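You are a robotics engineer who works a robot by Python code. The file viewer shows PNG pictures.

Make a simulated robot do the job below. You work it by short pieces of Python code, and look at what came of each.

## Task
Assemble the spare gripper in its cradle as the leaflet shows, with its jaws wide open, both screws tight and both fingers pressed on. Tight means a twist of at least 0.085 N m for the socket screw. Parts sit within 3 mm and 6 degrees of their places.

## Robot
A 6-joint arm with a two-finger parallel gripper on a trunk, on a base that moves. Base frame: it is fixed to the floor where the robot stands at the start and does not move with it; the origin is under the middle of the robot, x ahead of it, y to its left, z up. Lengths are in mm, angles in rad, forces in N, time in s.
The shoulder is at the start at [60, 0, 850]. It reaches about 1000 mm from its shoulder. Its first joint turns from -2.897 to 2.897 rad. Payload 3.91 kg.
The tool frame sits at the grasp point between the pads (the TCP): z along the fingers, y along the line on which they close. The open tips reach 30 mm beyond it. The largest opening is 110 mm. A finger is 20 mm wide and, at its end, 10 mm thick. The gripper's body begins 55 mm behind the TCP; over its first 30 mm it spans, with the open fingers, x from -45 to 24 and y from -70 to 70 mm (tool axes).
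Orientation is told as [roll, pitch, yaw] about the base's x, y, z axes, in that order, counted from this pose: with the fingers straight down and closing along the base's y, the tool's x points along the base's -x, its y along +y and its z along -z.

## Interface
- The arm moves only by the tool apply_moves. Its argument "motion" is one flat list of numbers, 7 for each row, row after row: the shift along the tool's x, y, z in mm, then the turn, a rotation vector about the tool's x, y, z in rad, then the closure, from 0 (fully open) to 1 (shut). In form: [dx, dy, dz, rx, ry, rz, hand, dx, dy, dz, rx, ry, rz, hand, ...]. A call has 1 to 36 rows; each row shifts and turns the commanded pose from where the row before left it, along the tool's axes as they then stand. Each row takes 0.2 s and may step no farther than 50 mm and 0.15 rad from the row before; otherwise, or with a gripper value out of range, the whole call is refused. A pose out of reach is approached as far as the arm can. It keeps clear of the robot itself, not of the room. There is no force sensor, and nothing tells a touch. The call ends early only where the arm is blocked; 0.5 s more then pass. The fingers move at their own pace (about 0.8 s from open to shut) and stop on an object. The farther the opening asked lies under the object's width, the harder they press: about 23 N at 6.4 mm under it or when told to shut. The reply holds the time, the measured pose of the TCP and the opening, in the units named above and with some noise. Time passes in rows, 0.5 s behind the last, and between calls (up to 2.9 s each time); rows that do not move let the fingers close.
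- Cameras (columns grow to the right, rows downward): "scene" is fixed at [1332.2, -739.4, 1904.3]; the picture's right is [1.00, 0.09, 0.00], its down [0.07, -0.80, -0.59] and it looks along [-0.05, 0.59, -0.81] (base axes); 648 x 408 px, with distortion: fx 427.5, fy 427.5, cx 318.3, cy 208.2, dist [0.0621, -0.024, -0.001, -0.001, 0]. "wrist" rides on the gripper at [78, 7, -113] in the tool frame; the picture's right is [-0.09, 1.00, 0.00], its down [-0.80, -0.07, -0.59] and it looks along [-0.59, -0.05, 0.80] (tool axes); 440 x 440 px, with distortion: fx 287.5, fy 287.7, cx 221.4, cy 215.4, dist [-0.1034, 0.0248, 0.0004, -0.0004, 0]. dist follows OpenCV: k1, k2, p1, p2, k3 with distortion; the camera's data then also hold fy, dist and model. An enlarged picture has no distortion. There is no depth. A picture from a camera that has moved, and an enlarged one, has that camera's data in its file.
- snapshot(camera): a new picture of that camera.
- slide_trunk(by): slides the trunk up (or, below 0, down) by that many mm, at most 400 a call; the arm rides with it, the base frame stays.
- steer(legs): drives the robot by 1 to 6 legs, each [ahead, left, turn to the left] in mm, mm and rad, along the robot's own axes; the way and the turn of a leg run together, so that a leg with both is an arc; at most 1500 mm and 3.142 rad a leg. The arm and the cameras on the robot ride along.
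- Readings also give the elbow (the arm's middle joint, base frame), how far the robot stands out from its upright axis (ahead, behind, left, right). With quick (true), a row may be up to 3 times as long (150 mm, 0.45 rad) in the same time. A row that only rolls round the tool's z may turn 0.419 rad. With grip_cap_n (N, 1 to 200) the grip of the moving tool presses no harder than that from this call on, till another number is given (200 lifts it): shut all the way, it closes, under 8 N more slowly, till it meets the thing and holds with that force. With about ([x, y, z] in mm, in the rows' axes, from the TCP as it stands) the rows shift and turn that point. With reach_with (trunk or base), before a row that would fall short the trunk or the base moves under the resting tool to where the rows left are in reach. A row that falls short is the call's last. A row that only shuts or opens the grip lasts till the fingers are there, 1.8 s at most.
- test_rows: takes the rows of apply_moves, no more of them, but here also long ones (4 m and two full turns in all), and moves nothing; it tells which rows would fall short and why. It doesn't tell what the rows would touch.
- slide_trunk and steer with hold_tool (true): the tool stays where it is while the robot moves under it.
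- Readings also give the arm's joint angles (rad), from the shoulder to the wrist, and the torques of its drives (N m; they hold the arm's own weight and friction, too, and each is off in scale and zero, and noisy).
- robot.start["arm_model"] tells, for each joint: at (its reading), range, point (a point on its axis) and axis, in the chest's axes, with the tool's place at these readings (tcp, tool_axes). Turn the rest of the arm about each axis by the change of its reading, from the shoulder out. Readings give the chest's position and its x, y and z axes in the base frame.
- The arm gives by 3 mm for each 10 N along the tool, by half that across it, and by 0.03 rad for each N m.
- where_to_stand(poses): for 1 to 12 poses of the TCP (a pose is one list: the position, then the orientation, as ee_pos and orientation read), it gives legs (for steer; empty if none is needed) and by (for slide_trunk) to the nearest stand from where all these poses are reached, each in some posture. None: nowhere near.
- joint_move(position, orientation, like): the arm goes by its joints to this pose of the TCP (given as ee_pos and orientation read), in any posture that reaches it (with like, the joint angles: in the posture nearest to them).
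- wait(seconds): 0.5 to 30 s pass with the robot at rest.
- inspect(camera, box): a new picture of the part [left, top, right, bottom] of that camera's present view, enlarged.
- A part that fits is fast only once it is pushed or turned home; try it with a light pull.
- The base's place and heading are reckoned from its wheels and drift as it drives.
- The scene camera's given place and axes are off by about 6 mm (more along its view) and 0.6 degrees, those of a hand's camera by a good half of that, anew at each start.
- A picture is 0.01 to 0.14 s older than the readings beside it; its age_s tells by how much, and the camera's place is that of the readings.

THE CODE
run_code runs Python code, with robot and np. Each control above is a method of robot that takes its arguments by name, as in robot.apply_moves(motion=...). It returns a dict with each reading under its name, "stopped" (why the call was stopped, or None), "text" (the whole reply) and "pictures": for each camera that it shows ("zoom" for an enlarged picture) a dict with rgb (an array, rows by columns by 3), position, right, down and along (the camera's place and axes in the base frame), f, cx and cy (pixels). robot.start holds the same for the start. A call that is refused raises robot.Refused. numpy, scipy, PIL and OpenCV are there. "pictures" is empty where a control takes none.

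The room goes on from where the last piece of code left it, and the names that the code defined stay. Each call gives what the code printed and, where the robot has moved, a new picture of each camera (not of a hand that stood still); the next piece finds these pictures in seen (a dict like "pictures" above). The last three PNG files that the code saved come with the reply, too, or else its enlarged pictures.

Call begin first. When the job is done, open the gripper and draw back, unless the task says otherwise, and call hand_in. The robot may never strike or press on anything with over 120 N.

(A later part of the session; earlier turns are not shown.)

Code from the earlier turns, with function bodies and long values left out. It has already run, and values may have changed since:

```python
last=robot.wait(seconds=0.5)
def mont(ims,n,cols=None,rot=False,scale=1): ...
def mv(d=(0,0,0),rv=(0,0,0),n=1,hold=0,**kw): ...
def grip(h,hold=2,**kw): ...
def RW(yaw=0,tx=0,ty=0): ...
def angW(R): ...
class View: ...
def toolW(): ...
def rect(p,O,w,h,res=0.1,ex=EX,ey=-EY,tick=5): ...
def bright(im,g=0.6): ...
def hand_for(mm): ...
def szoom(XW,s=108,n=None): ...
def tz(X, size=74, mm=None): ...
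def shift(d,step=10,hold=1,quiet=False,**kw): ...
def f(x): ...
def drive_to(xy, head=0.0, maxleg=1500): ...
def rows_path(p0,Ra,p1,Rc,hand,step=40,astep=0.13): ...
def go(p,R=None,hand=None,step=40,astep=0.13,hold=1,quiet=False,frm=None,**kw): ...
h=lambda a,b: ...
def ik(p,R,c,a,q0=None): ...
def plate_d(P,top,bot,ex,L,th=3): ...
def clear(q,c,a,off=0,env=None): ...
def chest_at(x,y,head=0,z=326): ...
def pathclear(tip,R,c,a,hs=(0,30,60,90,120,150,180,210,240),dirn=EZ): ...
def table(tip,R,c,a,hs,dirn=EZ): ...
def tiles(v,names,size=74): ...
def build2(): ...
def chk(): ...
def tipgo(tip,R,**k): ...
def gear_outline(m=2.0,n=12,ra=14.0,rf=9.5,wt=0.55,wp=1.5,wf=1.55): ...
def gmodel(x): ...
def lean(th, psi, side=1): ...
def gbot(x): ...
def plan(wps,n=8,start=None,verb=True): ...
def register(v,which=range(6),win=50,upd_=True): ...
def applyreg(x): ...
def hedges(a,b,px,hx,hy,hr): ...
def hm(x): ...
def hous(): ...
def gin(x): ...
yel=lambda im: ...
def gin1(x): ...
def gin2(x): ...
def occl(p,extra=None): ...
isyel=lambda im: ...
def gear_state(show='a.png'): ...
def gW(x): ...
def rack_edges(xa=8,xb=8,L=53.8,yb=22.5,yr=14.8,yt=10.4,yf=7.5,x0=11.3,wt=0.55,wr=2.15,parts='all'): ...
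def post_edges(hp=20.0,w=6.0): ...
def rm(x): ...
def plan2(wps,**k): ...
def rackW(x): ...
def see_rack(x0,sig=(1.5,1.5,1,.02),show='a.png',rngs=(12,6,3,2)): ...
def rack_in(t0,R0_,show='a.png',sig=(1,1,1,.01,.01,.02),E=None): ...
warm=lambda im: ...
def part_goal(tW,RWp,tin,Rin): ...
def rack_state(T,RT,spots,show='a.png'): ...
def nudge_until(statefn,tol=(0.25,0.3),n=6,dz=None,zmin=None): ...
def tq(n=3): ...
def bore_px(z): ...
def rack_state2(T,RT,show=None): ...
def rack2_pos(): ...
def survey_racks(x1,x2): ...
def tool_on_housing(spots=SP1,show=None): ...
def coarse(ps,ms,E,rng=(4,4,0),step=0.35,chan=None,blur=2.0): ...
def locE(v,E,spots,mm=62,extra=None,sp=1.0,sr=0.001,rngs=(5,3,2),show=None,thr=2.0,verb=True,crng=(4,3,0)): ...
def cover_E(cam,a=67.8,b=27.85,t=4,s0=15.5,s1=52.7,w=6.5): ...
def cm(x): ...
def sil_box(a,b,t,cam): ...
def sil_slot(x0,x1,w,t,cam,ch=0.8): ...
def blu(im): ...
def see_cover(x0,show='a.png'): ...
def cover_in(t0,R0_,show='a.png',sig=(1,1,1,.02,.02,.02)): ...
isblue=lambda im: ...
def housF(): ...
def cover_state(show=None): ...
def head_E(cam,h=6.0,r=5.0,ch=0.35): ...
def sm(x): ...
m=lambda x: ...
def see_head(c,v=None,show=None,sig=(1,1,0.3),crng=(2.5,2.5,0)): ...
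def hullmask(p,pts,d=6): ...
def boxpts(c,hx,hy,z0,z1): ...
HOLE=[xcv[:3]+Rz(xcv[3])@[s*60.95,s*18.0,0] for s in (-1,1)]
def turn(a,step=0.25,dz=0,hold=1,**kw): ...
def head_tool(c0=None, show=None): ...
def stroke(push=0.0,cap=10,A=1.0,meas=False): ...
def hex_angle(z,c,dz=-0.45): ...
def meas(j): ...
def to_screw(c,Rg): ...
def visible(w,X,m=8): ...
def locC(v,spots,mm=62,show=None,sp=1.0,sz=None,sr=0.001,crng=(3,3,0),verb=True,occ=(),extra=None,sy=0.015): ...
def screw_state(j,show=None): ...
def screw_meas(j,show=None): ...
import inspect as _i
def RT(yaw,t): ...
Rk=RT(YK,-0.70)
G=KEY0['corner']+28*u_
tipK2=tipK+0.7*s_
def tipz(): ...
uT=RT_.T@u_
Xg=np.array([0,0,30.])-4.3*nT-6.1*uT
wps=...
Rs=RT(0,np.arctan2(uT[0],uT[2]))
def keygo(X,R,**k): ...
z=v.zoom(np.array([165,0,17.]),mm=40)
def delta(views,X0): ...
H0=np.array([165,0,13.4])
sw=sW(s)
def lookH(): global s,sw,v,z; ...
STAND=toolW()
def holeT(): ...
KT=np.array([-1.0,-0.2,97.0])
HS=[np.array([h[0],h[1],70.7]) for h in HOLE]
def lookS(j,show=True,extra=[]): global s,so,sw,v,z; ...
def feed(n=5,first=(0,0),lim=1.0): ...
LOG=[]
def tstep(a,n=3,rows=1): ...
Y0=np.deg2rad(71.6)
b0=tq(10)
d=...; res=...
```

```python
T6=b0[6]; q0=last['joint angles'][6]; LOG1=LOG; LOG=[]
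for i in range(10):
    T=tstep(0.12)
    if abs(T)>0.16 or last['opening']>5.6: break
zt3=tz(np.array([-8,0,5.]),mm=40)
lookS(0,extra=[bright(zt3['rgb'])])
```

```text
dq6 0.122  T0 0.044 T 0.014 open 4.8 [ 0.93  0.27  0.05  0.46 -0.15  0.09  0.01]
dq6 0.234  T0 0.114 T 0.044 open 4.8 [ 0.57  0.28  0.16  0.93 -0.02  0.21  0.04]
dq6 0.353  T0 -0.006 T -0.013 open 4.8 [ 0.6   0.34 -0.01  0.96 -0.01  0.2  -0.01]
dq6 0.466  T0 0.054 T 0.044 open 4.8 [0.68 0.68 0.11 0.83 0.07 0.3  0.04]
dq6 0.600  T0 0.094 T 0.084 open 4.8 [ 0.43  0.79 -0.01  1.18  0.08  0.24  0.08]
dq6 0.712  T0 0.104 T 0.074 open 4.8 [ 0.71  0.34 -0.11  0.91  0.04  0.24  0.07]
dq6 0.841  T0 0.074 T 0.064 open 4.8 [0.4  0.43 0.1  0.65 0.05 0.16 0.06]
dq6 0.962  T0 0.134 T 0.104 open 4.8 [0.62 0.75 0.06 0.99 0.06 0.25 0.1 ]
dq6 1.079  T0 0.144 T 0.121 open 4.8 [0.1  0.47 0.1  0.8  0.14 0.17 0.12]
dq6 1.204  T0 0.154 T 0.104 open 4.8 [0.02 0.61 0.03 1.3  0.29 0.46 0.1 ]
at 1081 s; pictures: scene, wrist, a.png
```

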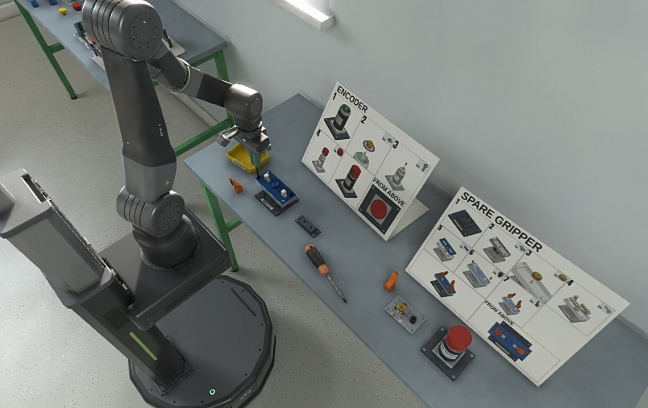

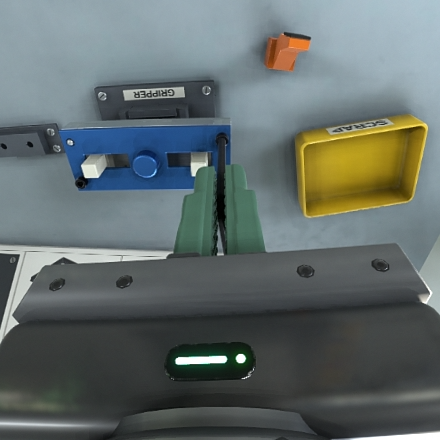

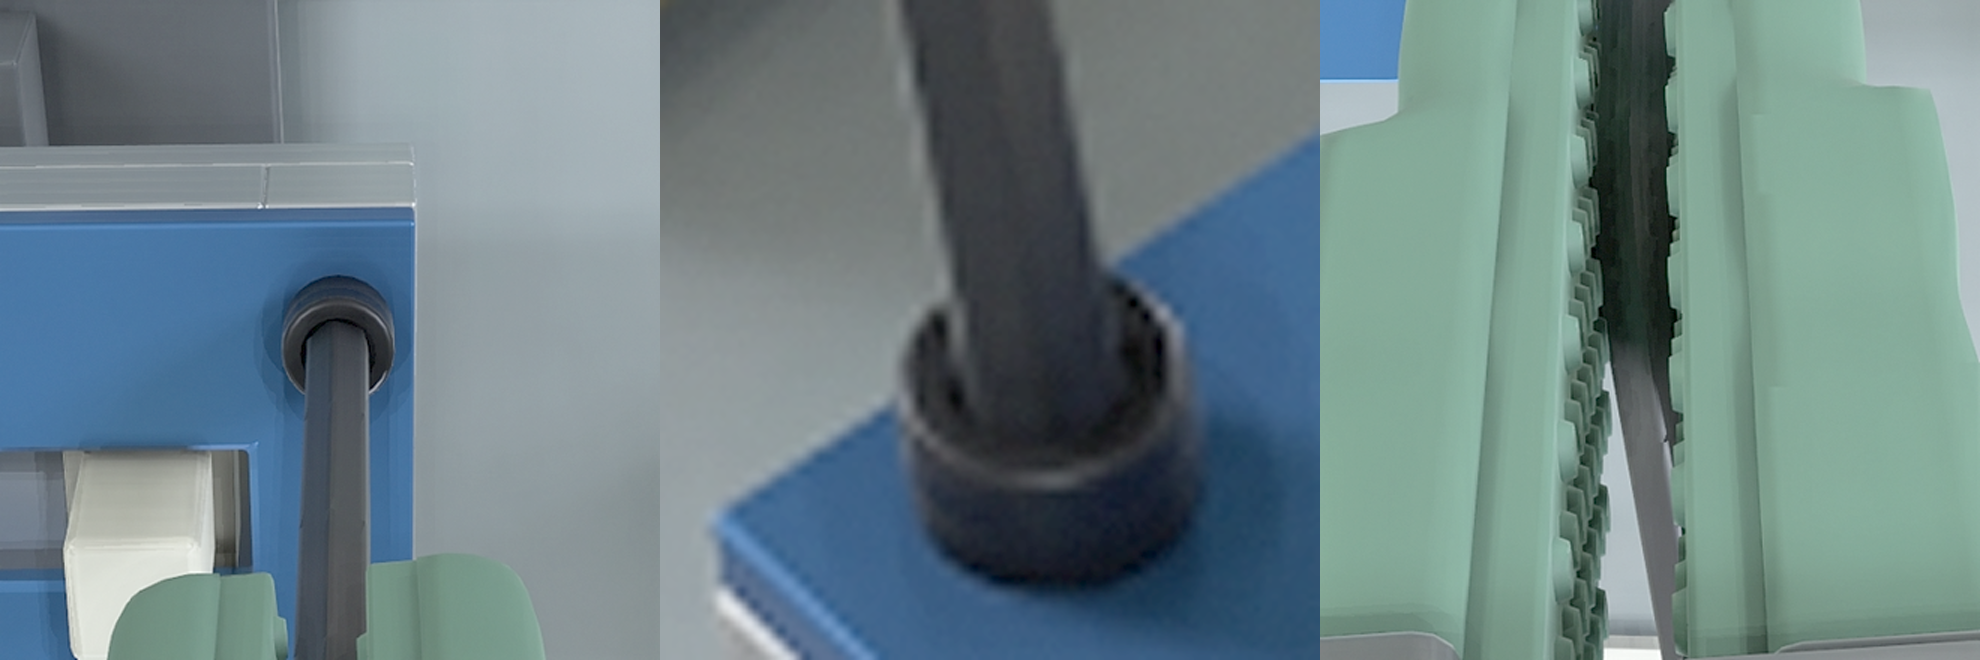

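```python
for i in range(4):
    T=tstep(0.11)
    if abs(T)>0.19 or last['opening']>5.6: break
zt3=tz(np.array([-8,0,5.]),mm=40)
lookS(0,extra=[bright(zt3['rgb'])])
L=np.array(LOG); L1_=np.array([l for l in LOG1 if len(l)==4][:-3])
print(np.polyfit(L[:,0],L[:,1],1),np.polyfit(L1_[:,0],L1_[:,1],1))
```

```text
dq6 1.309  T0 0.214 T 0.161 open 4.8 [ 0.73  0.24 -0.06  1.03  0.16  0.26  0.16]
dq6 1.417  T0 0.204 T 0.151 open 4.8 [ 0.78  0.36 -0.    0.89  0.16  0.17  0.15]
dq6 1.527  T0 0.194 T 0.141 open 4.9 [ 0.67  0.22  0.1   0.25  0.15 -0.03  0.14]
dq6 1.639  T0 0.224 T 0.167 open 4.9 [ 0.45  0.37  0.12  0.13  0.17 -0.16  0.17]
[0.125 0.013] [ 0.189 -0.088]
at 1087 s; pictures: scene, wrist, a.png
```

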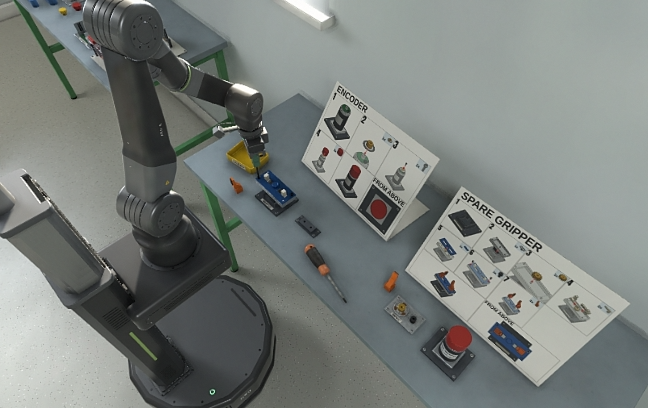

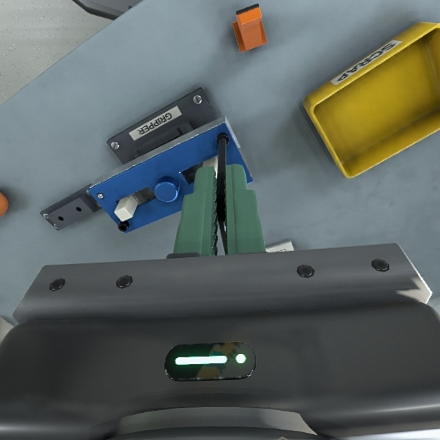

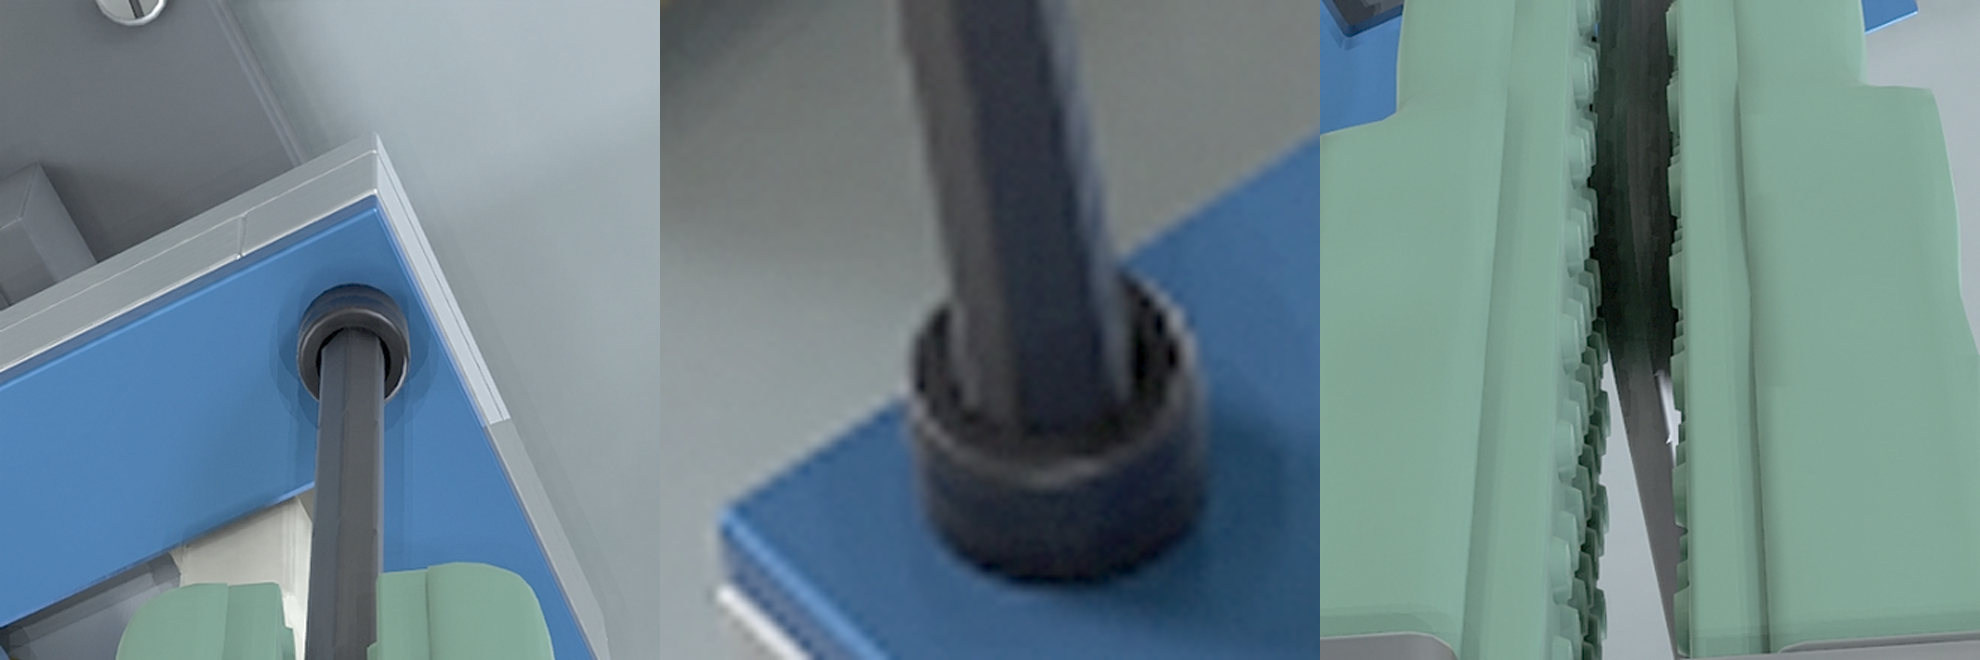

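```python
for i in range(3):
    T=tstep(-0.08,n=2)
shift(np.array([0,0,2.]),quiet=True); print(tq(2)-b0)
shift(np.array([0,0,3.]),quiet=True); print(tq(2)-b0)
shift(np.array([0,0,12.]),step=6,quiet=True); print(tq(4)-b0)
print(angW(toolW()[1]))
zt4=tz(KT,mm=20)
lookS(0,extra=[bright(zt4['rgb'])])
```

```text
dq6 1.564  T0 0.024 T 0.009 open 4.8 [0.32 0.15 0.15 1.02 0.03 0.19 0.01]
dq6 1.478  T0 0.014 T 0.004 open 4.8 [-0.08  0.06 -0.18 -0.21  0.03 -0.04  0.  ]
dq6 1.409  T0 -0.026 T -0.011 open 4.8 [ 0.48 -0.33 -0.03  0.47 -0.07 -0.   -0.01]
[ 0.354 -0.296 -0.1    0.255 -0.174  0.071  0.014]
[-0.366  0.239  0.055 -0.08  -0.054 -0.014  0.004]
[-0.108  0.291  0.155 -0.297 -0.024 -0.002  0.006]
[-0.155  0.008 -0.006]
at 1094 s; pictures: scene, wrist, a.png
```

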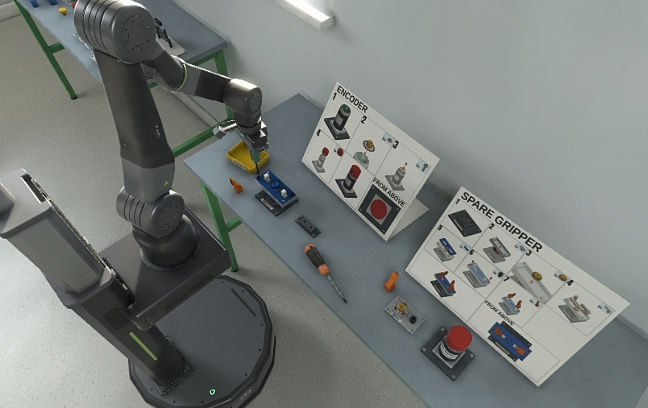

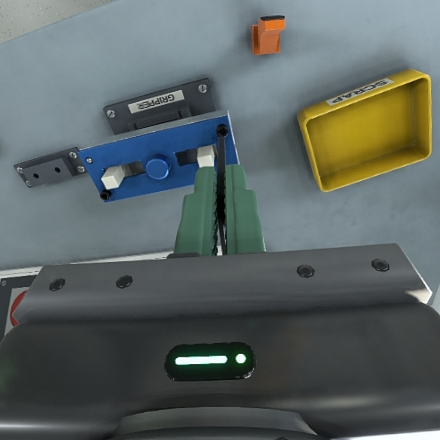

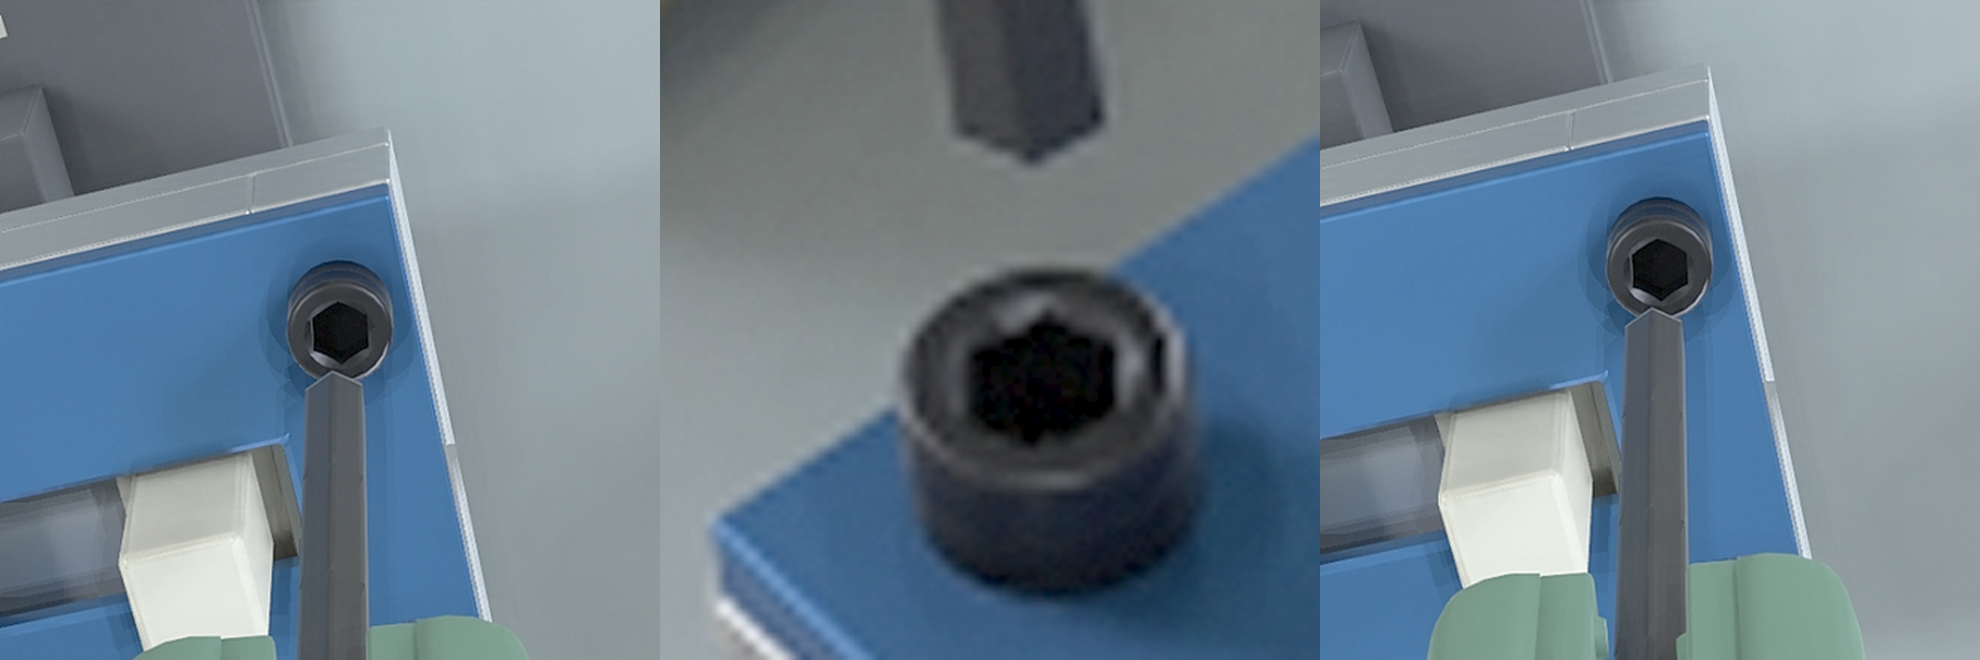

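```python
shift(np.array([0,0,25.]),step=15,quiet=True)
KT=np.array([-1.4,-0.1,97.0])
Rv90=RW(np.pi/2)
keygo([165,0,112],Rv90,quiet=True)
keygo([165,0,30],Rv90,step=25,quiet=True)
shift(np.array([0,0,-9.]),step=5)
lookH()
```

```text
t 1101.2 W [166.8    0.18 118.45] yaw,tilt [ 1.572 -0.001 -0.   ] open 4.8 q [0.356, 0.604, 0.0, 1.836, 0.0, 0.702, -1.923]
    ee [166.5   1.  119.4] tq [-1.18, -15.83, 0.52, -5.01, -0.61, -0.07, -0.07]
at 1101 s; pictures: scene, wrist, a.png
```

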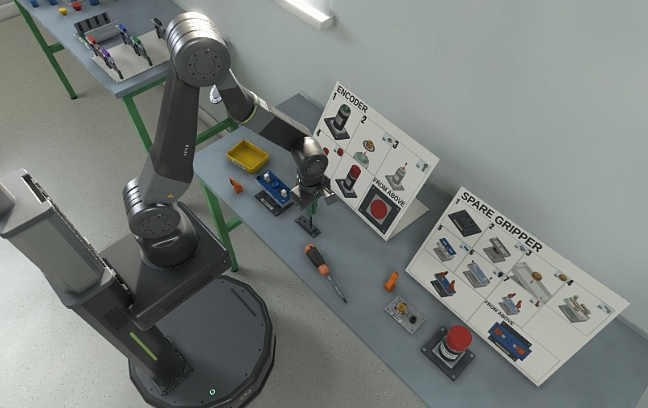

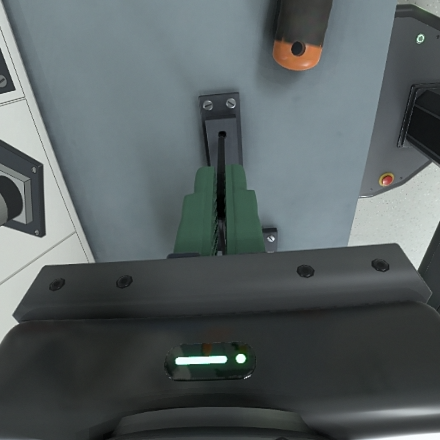

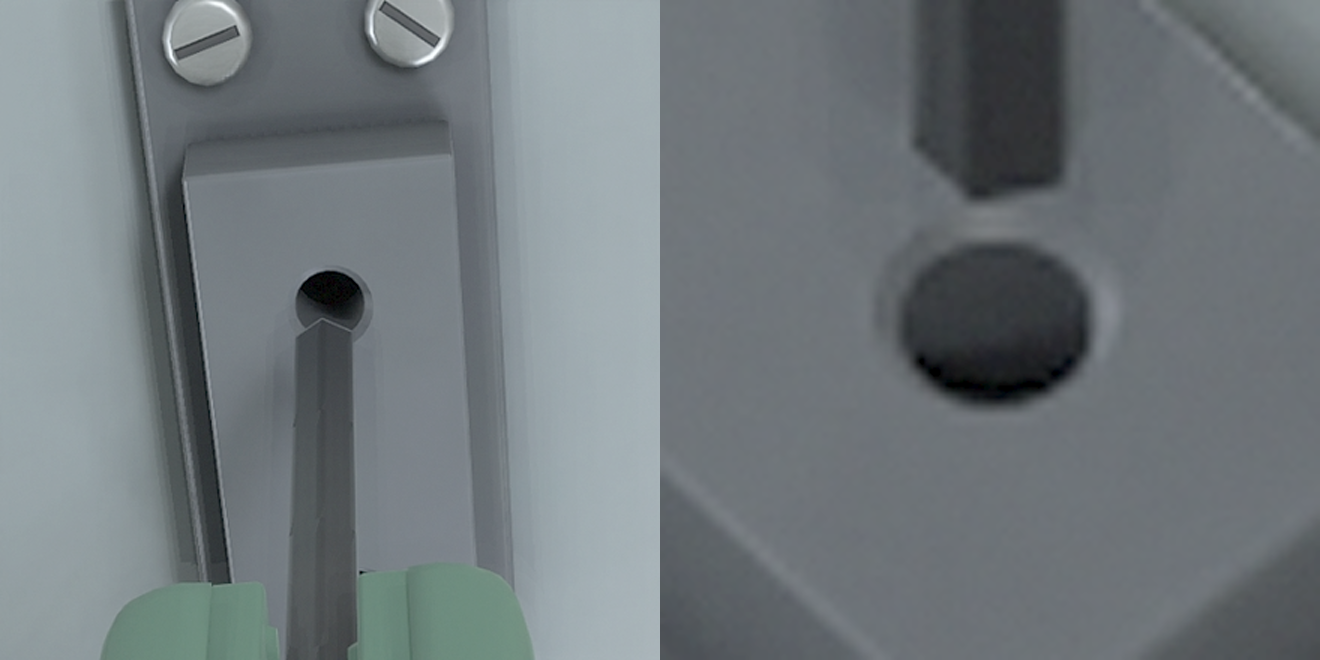

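```python
d,res=delta([(z,np.array([330,306])/1.5,np.array([326,350])/1.5),(sw,np.array([995-660,312])/6,np.array([995-660,138])/6)],H0+[0,0,4]); print(d,res)
shift(np.array([-d[0],-d[1],-(d[2]-2.3)]),step=4)
b0=tq(4)
lookH()
```

```text
[-0.424  0.444  9.096] [-0.034 -0.092 -0.079 -0.058]
t 1102.0 W [165.8   0.2 112.1] yaw,tilt [ 1.572 -0.002  0.   ] open 4.8 q [0.358, 0.618, 0.0, 1.841, 0.0, 0.682, -1.925]
    ee [166.1   1.  111.3] tq [0.09, -16.49, 0.35, -4.89, -0.61, -0.05, -0.26]
at 1103 s; pictures: scene, wrist, a.png
```

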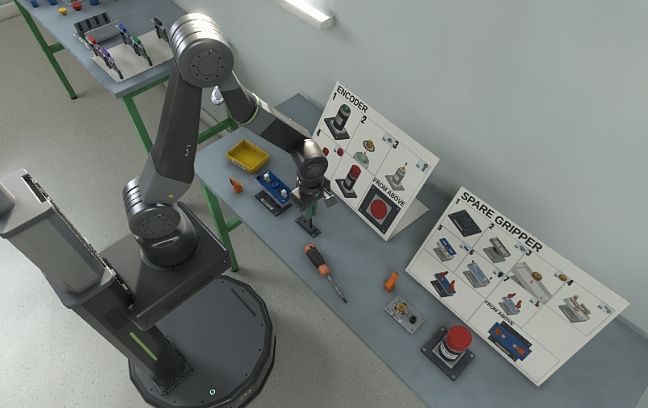

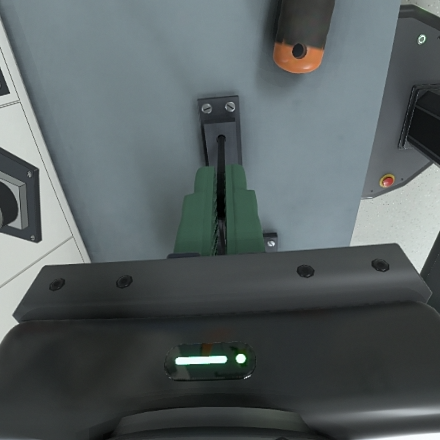

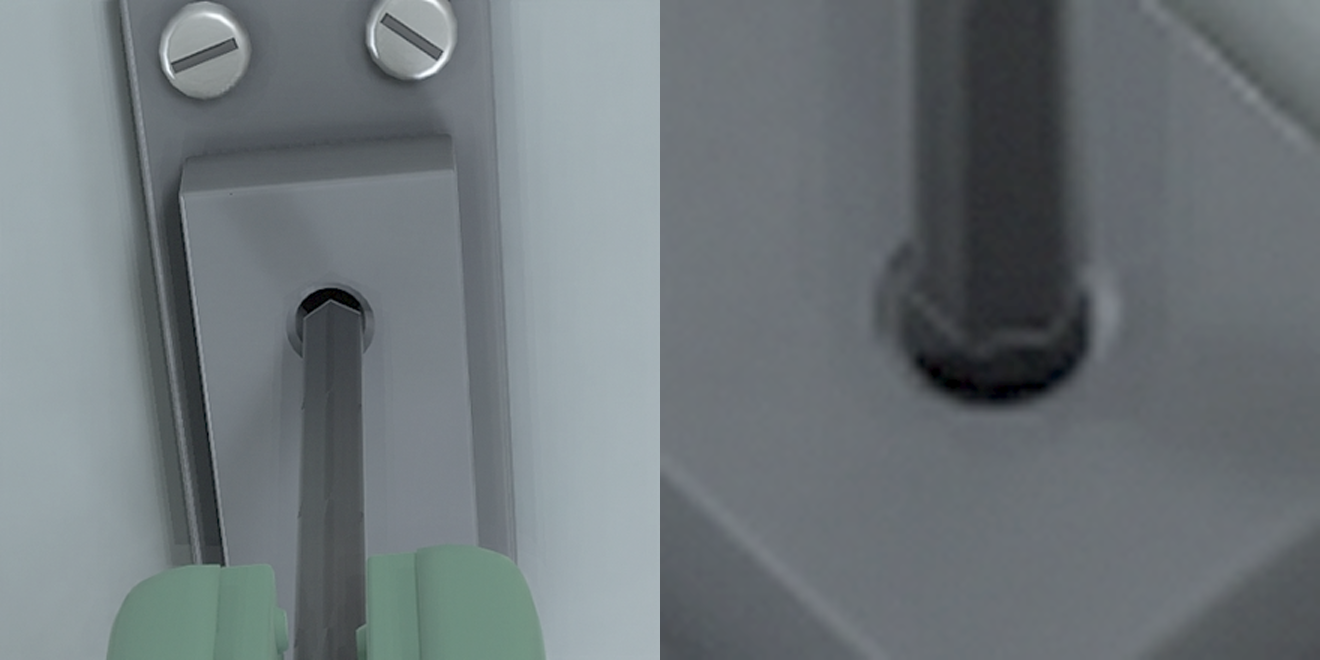

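```python
shift(np.array([0,0,-4.]),step=2,quiet=True); print(tq(2)-b0)
shift(np.array([0,0,-3.]),step=2,quiet=True); print(tq(2)-b0)
feed(5,lim=0.9)
shift(np.array([0,0,1.2]),quiet=True)
# lean by 0.05 about the key at mid-hole depth
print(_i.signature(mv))
p_,R_=toolW(); print(p_+R_@KT, tq(2)-b0)
lookH()
```

```text
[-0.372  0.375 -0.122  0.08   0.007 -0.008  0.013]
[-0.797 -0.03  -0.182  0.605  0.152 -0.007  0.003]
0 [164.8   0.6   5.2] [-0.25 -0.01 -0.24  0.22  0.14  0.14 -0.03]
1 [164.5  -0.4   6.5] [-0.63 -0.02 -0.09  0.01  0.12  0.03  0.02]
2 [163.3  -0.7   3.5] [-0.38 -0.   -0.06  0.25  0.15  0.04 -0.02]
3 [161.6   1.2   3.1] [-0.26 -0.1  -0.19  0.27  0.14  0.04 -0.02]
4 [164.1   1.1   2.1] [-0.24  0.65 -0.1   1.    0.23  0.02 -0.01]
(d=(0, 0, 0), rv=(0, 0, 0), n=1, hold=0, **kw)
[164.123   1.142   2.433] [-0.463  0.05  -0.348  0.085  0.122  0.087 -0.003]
at 1115 s; pictures: scene, wrist, a.png
```

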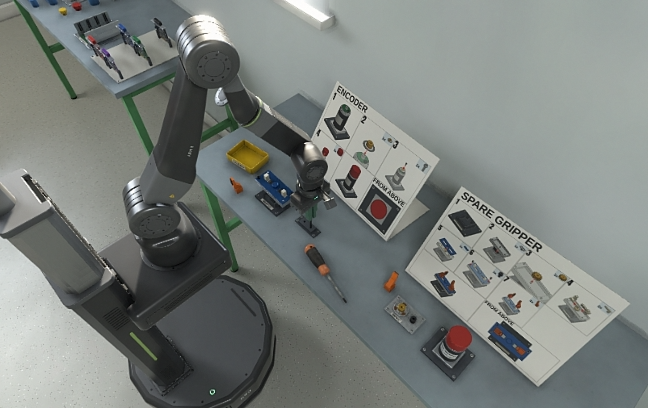

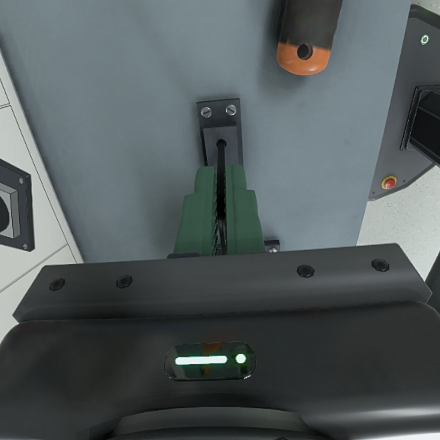

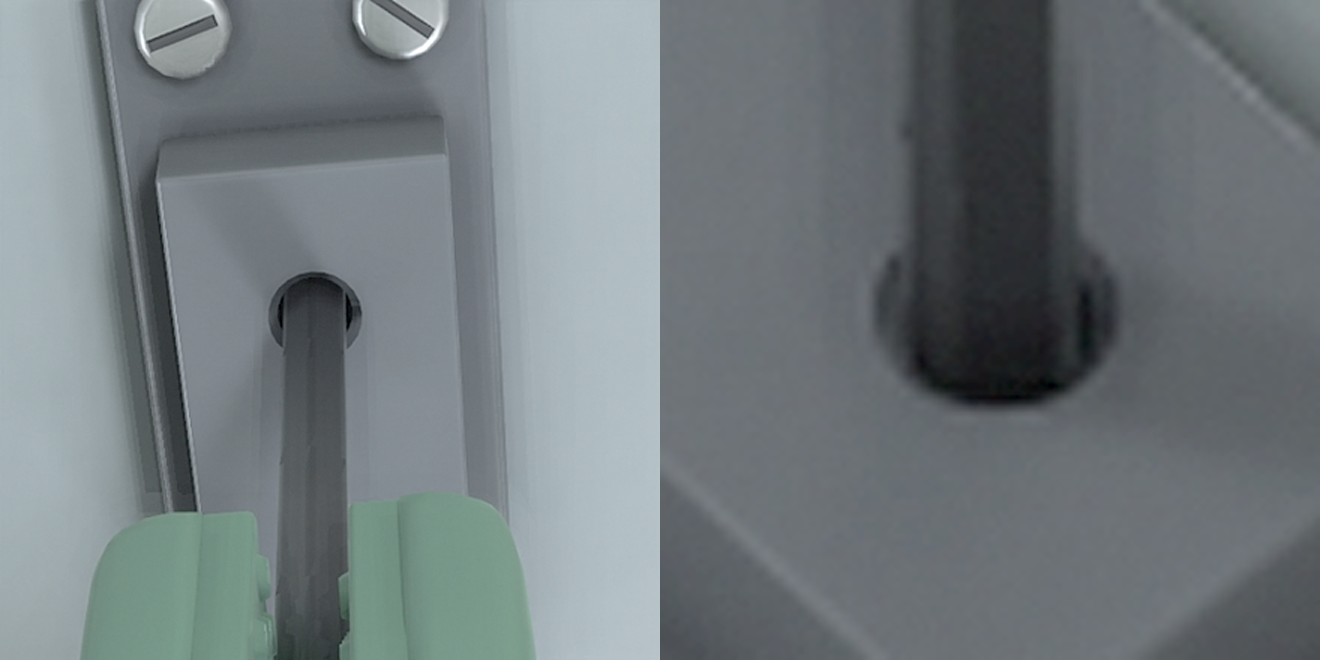

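```python
mv((0,0,0),(0,0.05,0),n=2,hold=1,about=[-1.4,0,92]); print(tq(2)-b0, angW(toolW()[1]))
grip(hand_for(10),hold=3); grip(hand_for(24),hold=2)
za=tz(np.array([-0.8,0,45.]),mm=90)
mv((0,0,-60),n=4,hold=1)
s=szoom(np.array([155,0,65.]),60)
mont([bright(za['rgb']),s['rgb']],'a.png',2,scale=1.3)
```

```text
[-0.642  0.32   0.008  0.725  0.083 -0.062  0.033] [ 1.572  0.01  -0.047]
at 1120 s; pictures: scene, wrist, a.png
```

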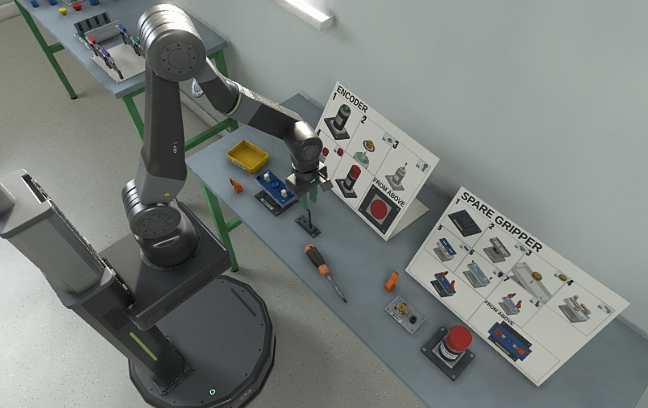

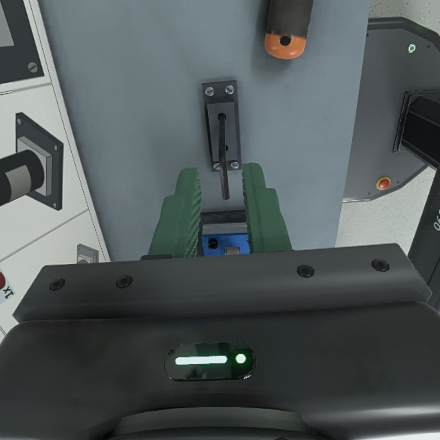

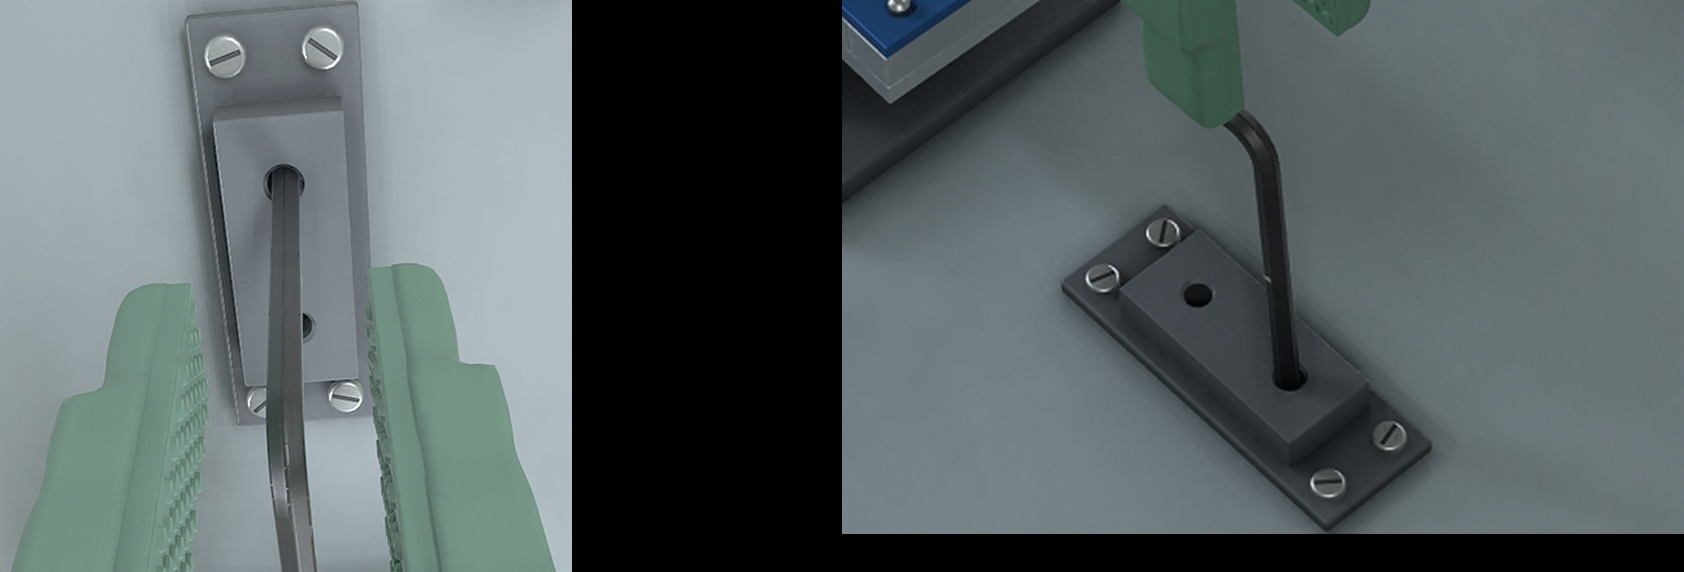

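```python
print(STAND)
KT=np.array([42.286,-0.8,71.083])
PS=np.array([165.0,0,3.6])-Rs@KT; print(PS)
tipgo(np.array([160,-40,170.]),RW(0.3,0),quiet=True,hold=0,hand=hand_for(26))
go(PS-45*Rs[:,2]+[0,-10,55],Rs,quiet=True,hold=0)
go(PS-45*Rs[:,2],Rs,step=20,quiet=True)
va2=View(); za=va2.zoom(np.array([155,0,52.]),mm=110)
go(PS-15*Rs[:,2],Rs,step=10)
lookH()
s=szoom(np.array([160,0,60.]),50)
mont([bright(za['rgb']),bright(z['rgb']),s['rgb']],'a.png',3,scale=1.2)
```

```text
(array([165.422, -26.962,  84.196]), array([[-0.001, -1.   ,  0.002],
       [-0.64 ,  0.002,  0.768],
       [-0.768, -0.001, -0.64 ]]))
[164.2   -27.285  81.68 ]
   clear [('fing-L1', 220), ('body-L1', 244), ('wrist-L1', 272), ('fore-L1', 298), ('fing-L2', 314)] tq [-0.34, -11.57, 0.51, -6.59, -0.67, 0.04, -0.25]
t 1126.7 W [162.71 -37.69  91.77] yaw,tilt [-0.002  0.879 -0.007] open 26.1 q [0.995, 0.744, 0.0, 2.122, 1.927, 0.752, -2.812]
at 1127 s; pictures: scene, wrist
```

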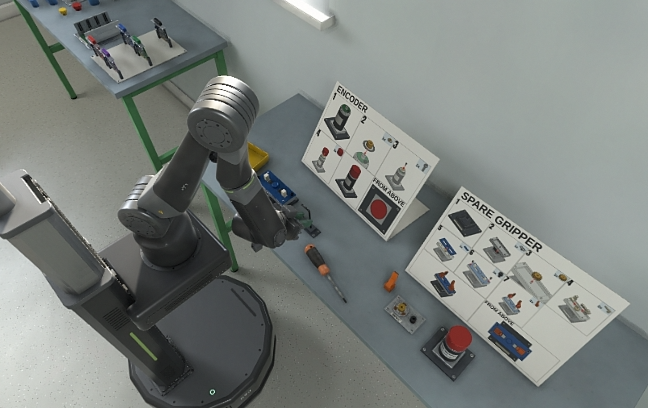

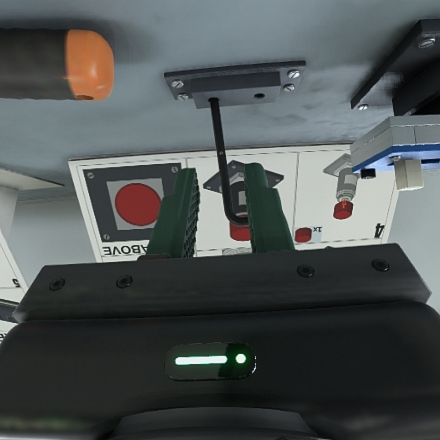

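```python
go(np.array([165.0,-26.6,83.6]),Rs,step=6)
v=View(); zb=v.zoom(np.array([160,0,50.]),mm=110); s=szoom(np.array([160,0,50.]),60)
mont([bright(zb['rgb']),s['rgb']],'b.png',2,scale=1.0)
```

```text
t 1127.7 W [163.79 -27.24  82.37] yaw,tilt [-0.006  0.873 -0.002] open 26.1 q [0.969, 0.771, 0.0, 2.094, 1.944, 0.74, -2.803]
at 1128 s; pictures: scene, wrist, b.png
```

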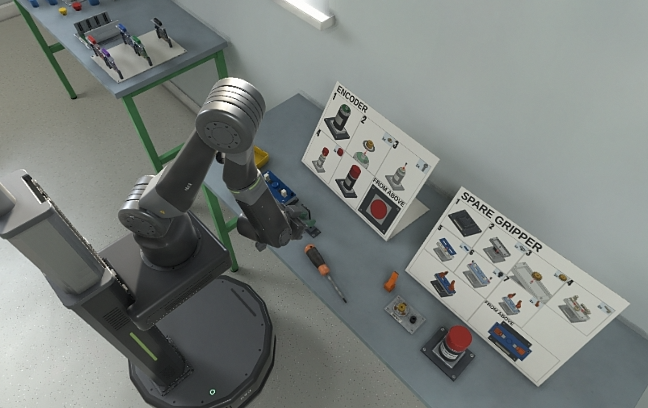

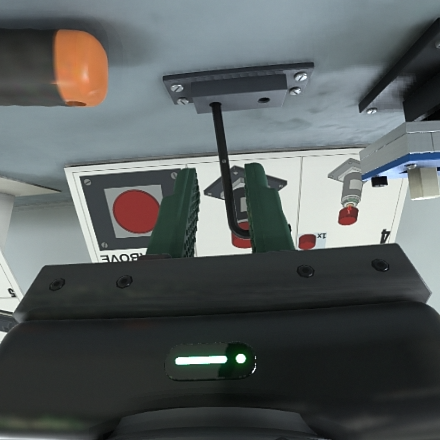

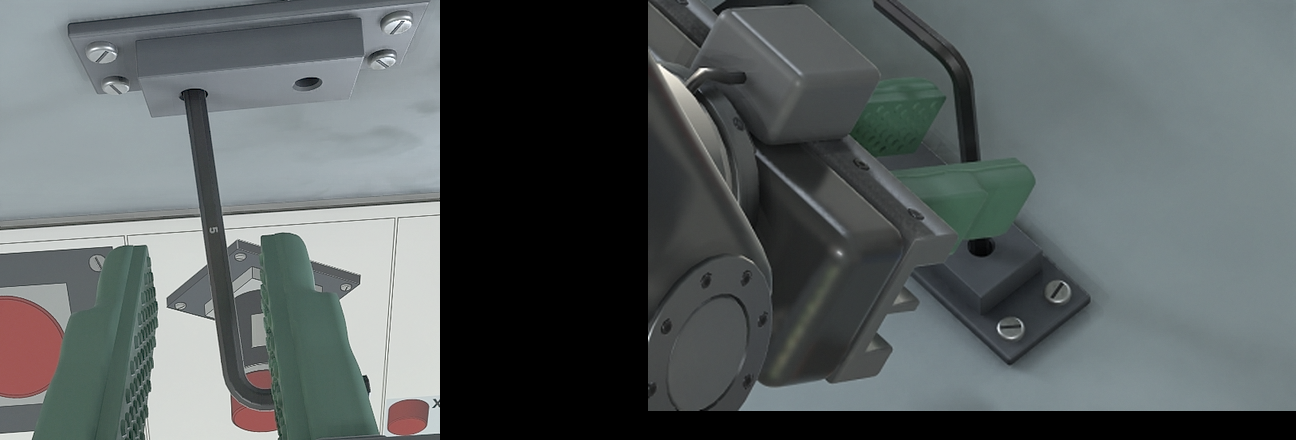

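```python
b0=tq(3)
grip(hand_for(12),hold=2)
grip(1.0,hold=4); print(last['opening'],tq(2)-b0)
shift(np.array([0,0,6.]),step=2,quiet=True); print(tq(1)-b0)
shift(np.array([0,0,12.]),step=4,quiet=True); print(tq(1)-b0)
zk=tz(np.array([-8,0,26.]),mm=80); zt=tz(Xg+64*uT,mm=24)
r_=rect(zt,Xg+64*uT,20,20,res=0.04,ex=np.array([0,1.,0]),ey=-uT,tick=2)
s=szoom(np.array([160,0,65.]),60)
mont([bright(zk['rgb']),bright(r_),s['rgb']],'a.png',3)
```

```text
4.8 [ 0.032 -0.053  0.088  0.185  0.007  0.078 -0.008]
[-0.433 -0.223 -0.097  0.08   0.057 -0.037 -0.083]
[-0.313  1.547 -0.087 -0.69   0.087  0.003 -0.003]
at 1134 s; pictures: scene, wrist, a.png
```

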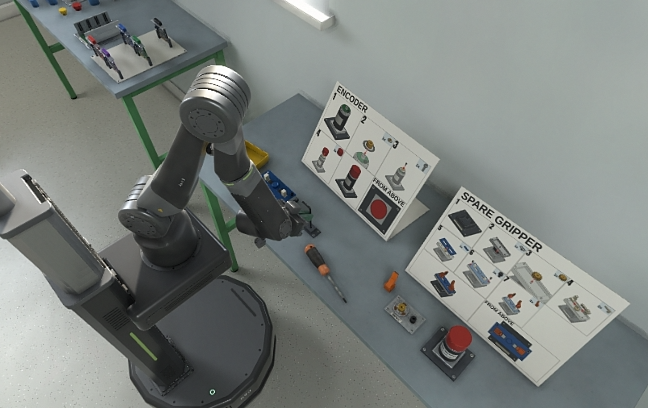

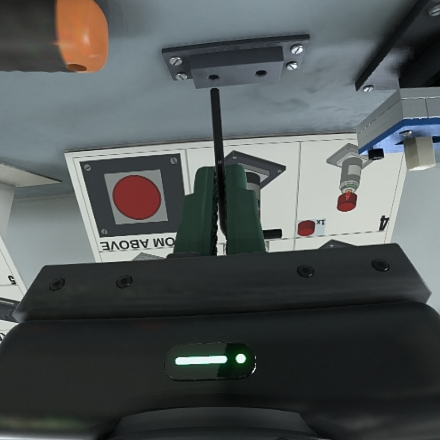

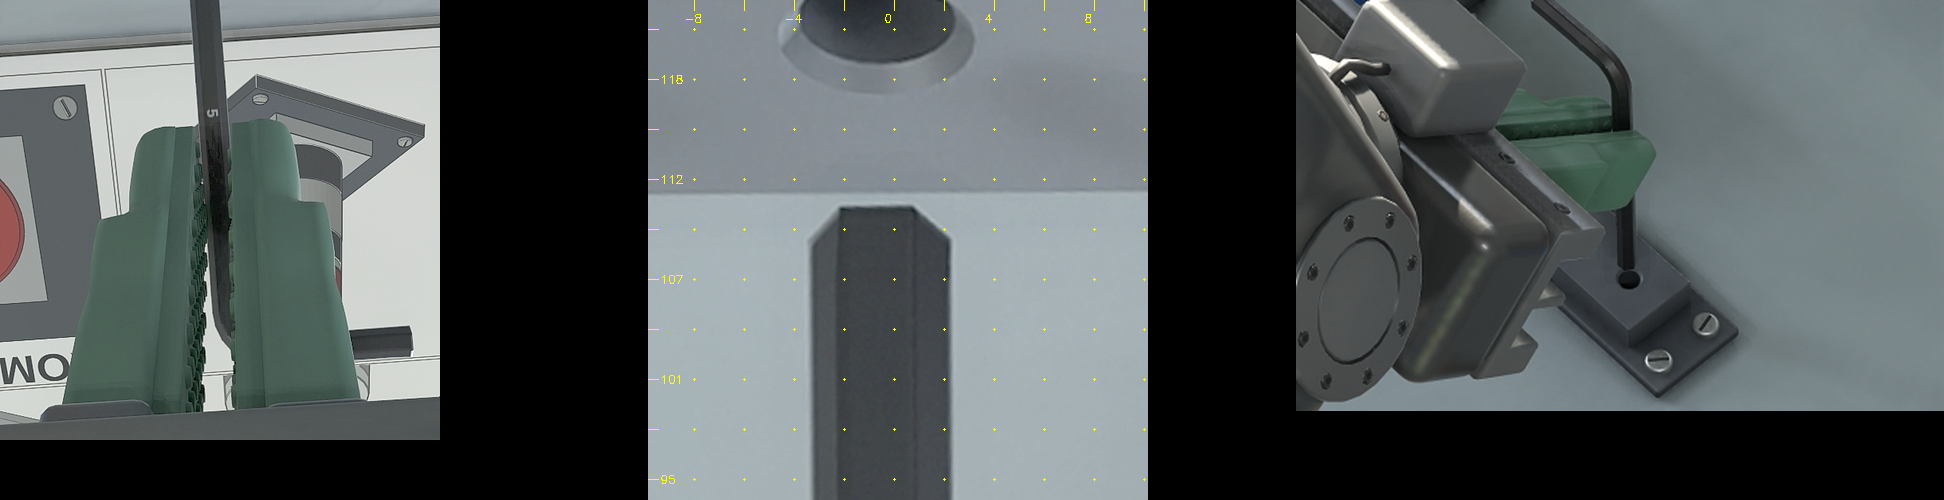

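```python
shift(np.array([0,0,50.]),step=20,quiet=True)
tipgo(np.array([135,0,160.]),Rs,step=30,quiet=True,hold=0)
for t_,R_ in wps[:3][::-1]:
    tipgo(t_,R_,step=30,astep=0.11,quiet=True,hold=0)
tipgo(tipK2+[0,0,40],Rk,step=25,quiet=True)
tipgo(tipK2+[0,0,6],Rk,step=10,quiet=True)
b0=tq(4); print(b0,tipz())
zk=tz(np.array([-8,0,26.]),mm=80); s=szoom(G+[0,0,8],50)
mont([zk['rgb'],s['rgb']],'a.png',2,scale=1.2)
```

```text
clear [('fing-L1', 197), ('body-L1', 277), ('fing-L2', 321), ('wrist-L1', 327), ('cam-L1', 350)] tq [0.38, -10.17, 0.45, -5.09, 0.4, 0.62, -0.25]
   clear [('fing-L1', 235), ('body-L1', 271), ('wrist-L1', 304), ('cam-L1', 365), ('fore-L1', 367)] tq [-0.88, -6.76, 0.37, -7.25, -0.84, -0.27, -0.09]
   clear [('fing-L1', 198), ('body-L1', 216), ('wrist-L1', 255), ('cam-L1', 298), ('wrist-wall', 313)] tq [-0.14, -15.43, 0.21, -6.93, -0.83, 0.27, -0.2]
   clear [('fing-L1', 163), ('body-L1', 230), ('fing-wall', 233), ('body-wall', 240), ('cam-L1', 242)] tq [-0.29, -20.91, 0.53, -6.13, -1.01, 0.34, -0.16]
   clear [('fing-L1', 96), ('body-L1', 148), ('cam-L1', 158), ('wrist-L1', 187), ('fing-wall', 187)] tq [-0.61, -24.35, 0.45, -5.26, -0.56, 0.5, -0.28]
   clear [('fing-L1', 98), ('body-L1', 140), ('cam-L1', 150), ('wrist-L1', 180), ('fing-wall', 183)] tq [0.09, -23.96, 0.24, -4.28, -0.68, 0.51, -0.2]
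[ -0.297 -24.505   0.383  -4.655  -0.605   0.545  -0.215] [-199.035  201.87    14.213]
at 1150 s; pictures: scene, wrist, a.png
```

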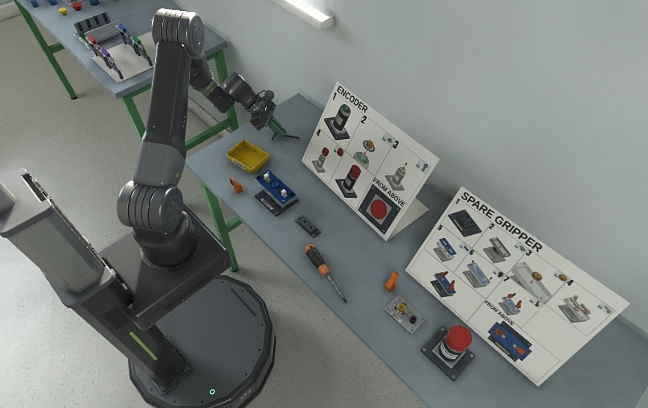

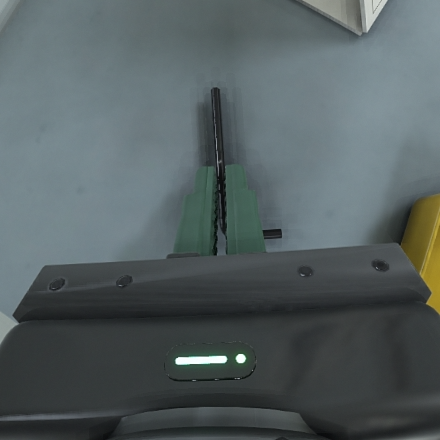

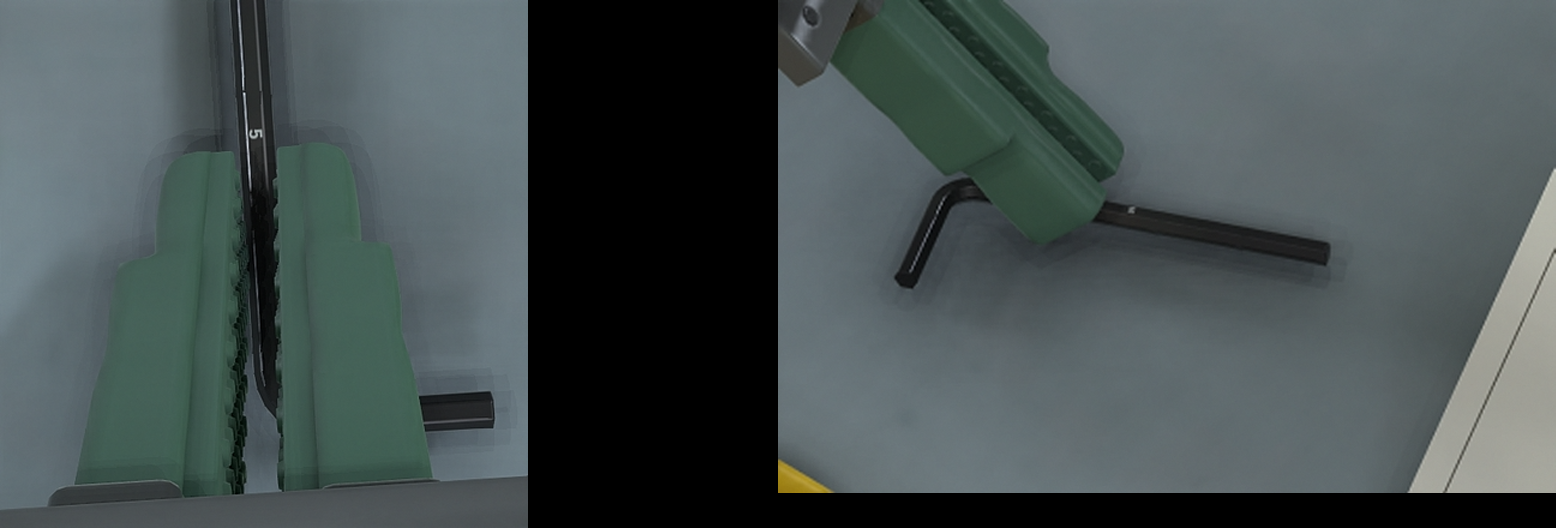

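```python
shift(np.array([0,0,-2.5]),step=2,quiet=True)
for i in range(6):
    shift(np.array([0,0,-1.2]),quiet=True)
    t=tq(3); print(np.round(tipz(),2),np.round(t-b0,2))
    if t[1]-b0[1]>0.7 or t[5]-b0[5]<-0.15: break
grip(hand_for(12),hold=3); grip(hand_for(24),hold=1)
shift(np.array([0,0,40.]),step=10,quiet=True)
v=View(); z=v.zoom(np.array([-190,200,2.]),mm=120)
r_=rect(z,np.array([-190,200,2.0]),100,100,res=0.16)
s=szoom(G+[0,0,8],60)
mont([r_,s['rgb']],'a.png',2)
```

```text
[-199.56  202.41   11.31] [-0.02 -0.08 -0.28 -0.1  -0.02 -0.    0.04]
[-199.58  202.42   10.86] [ 0.11 -0.05 -0.07 -0.29 -0.01 -0.01  0.05]
[-199.99  203.      9.  ] [ 0.08 -0.34 -0.02  0.05  0.01 -0.01  0.05]
[-197.93  202.82    7.69] [-0.01 -0.23 -0.34 -0.12  0.04 -0.01 -0.01]
[-197.6   202.59    7.17] [-0.4   2.09  0.01  0.18  0.29 -0.56  0.03]
at 1161 s; pictures: scene, wrist, a.png
```

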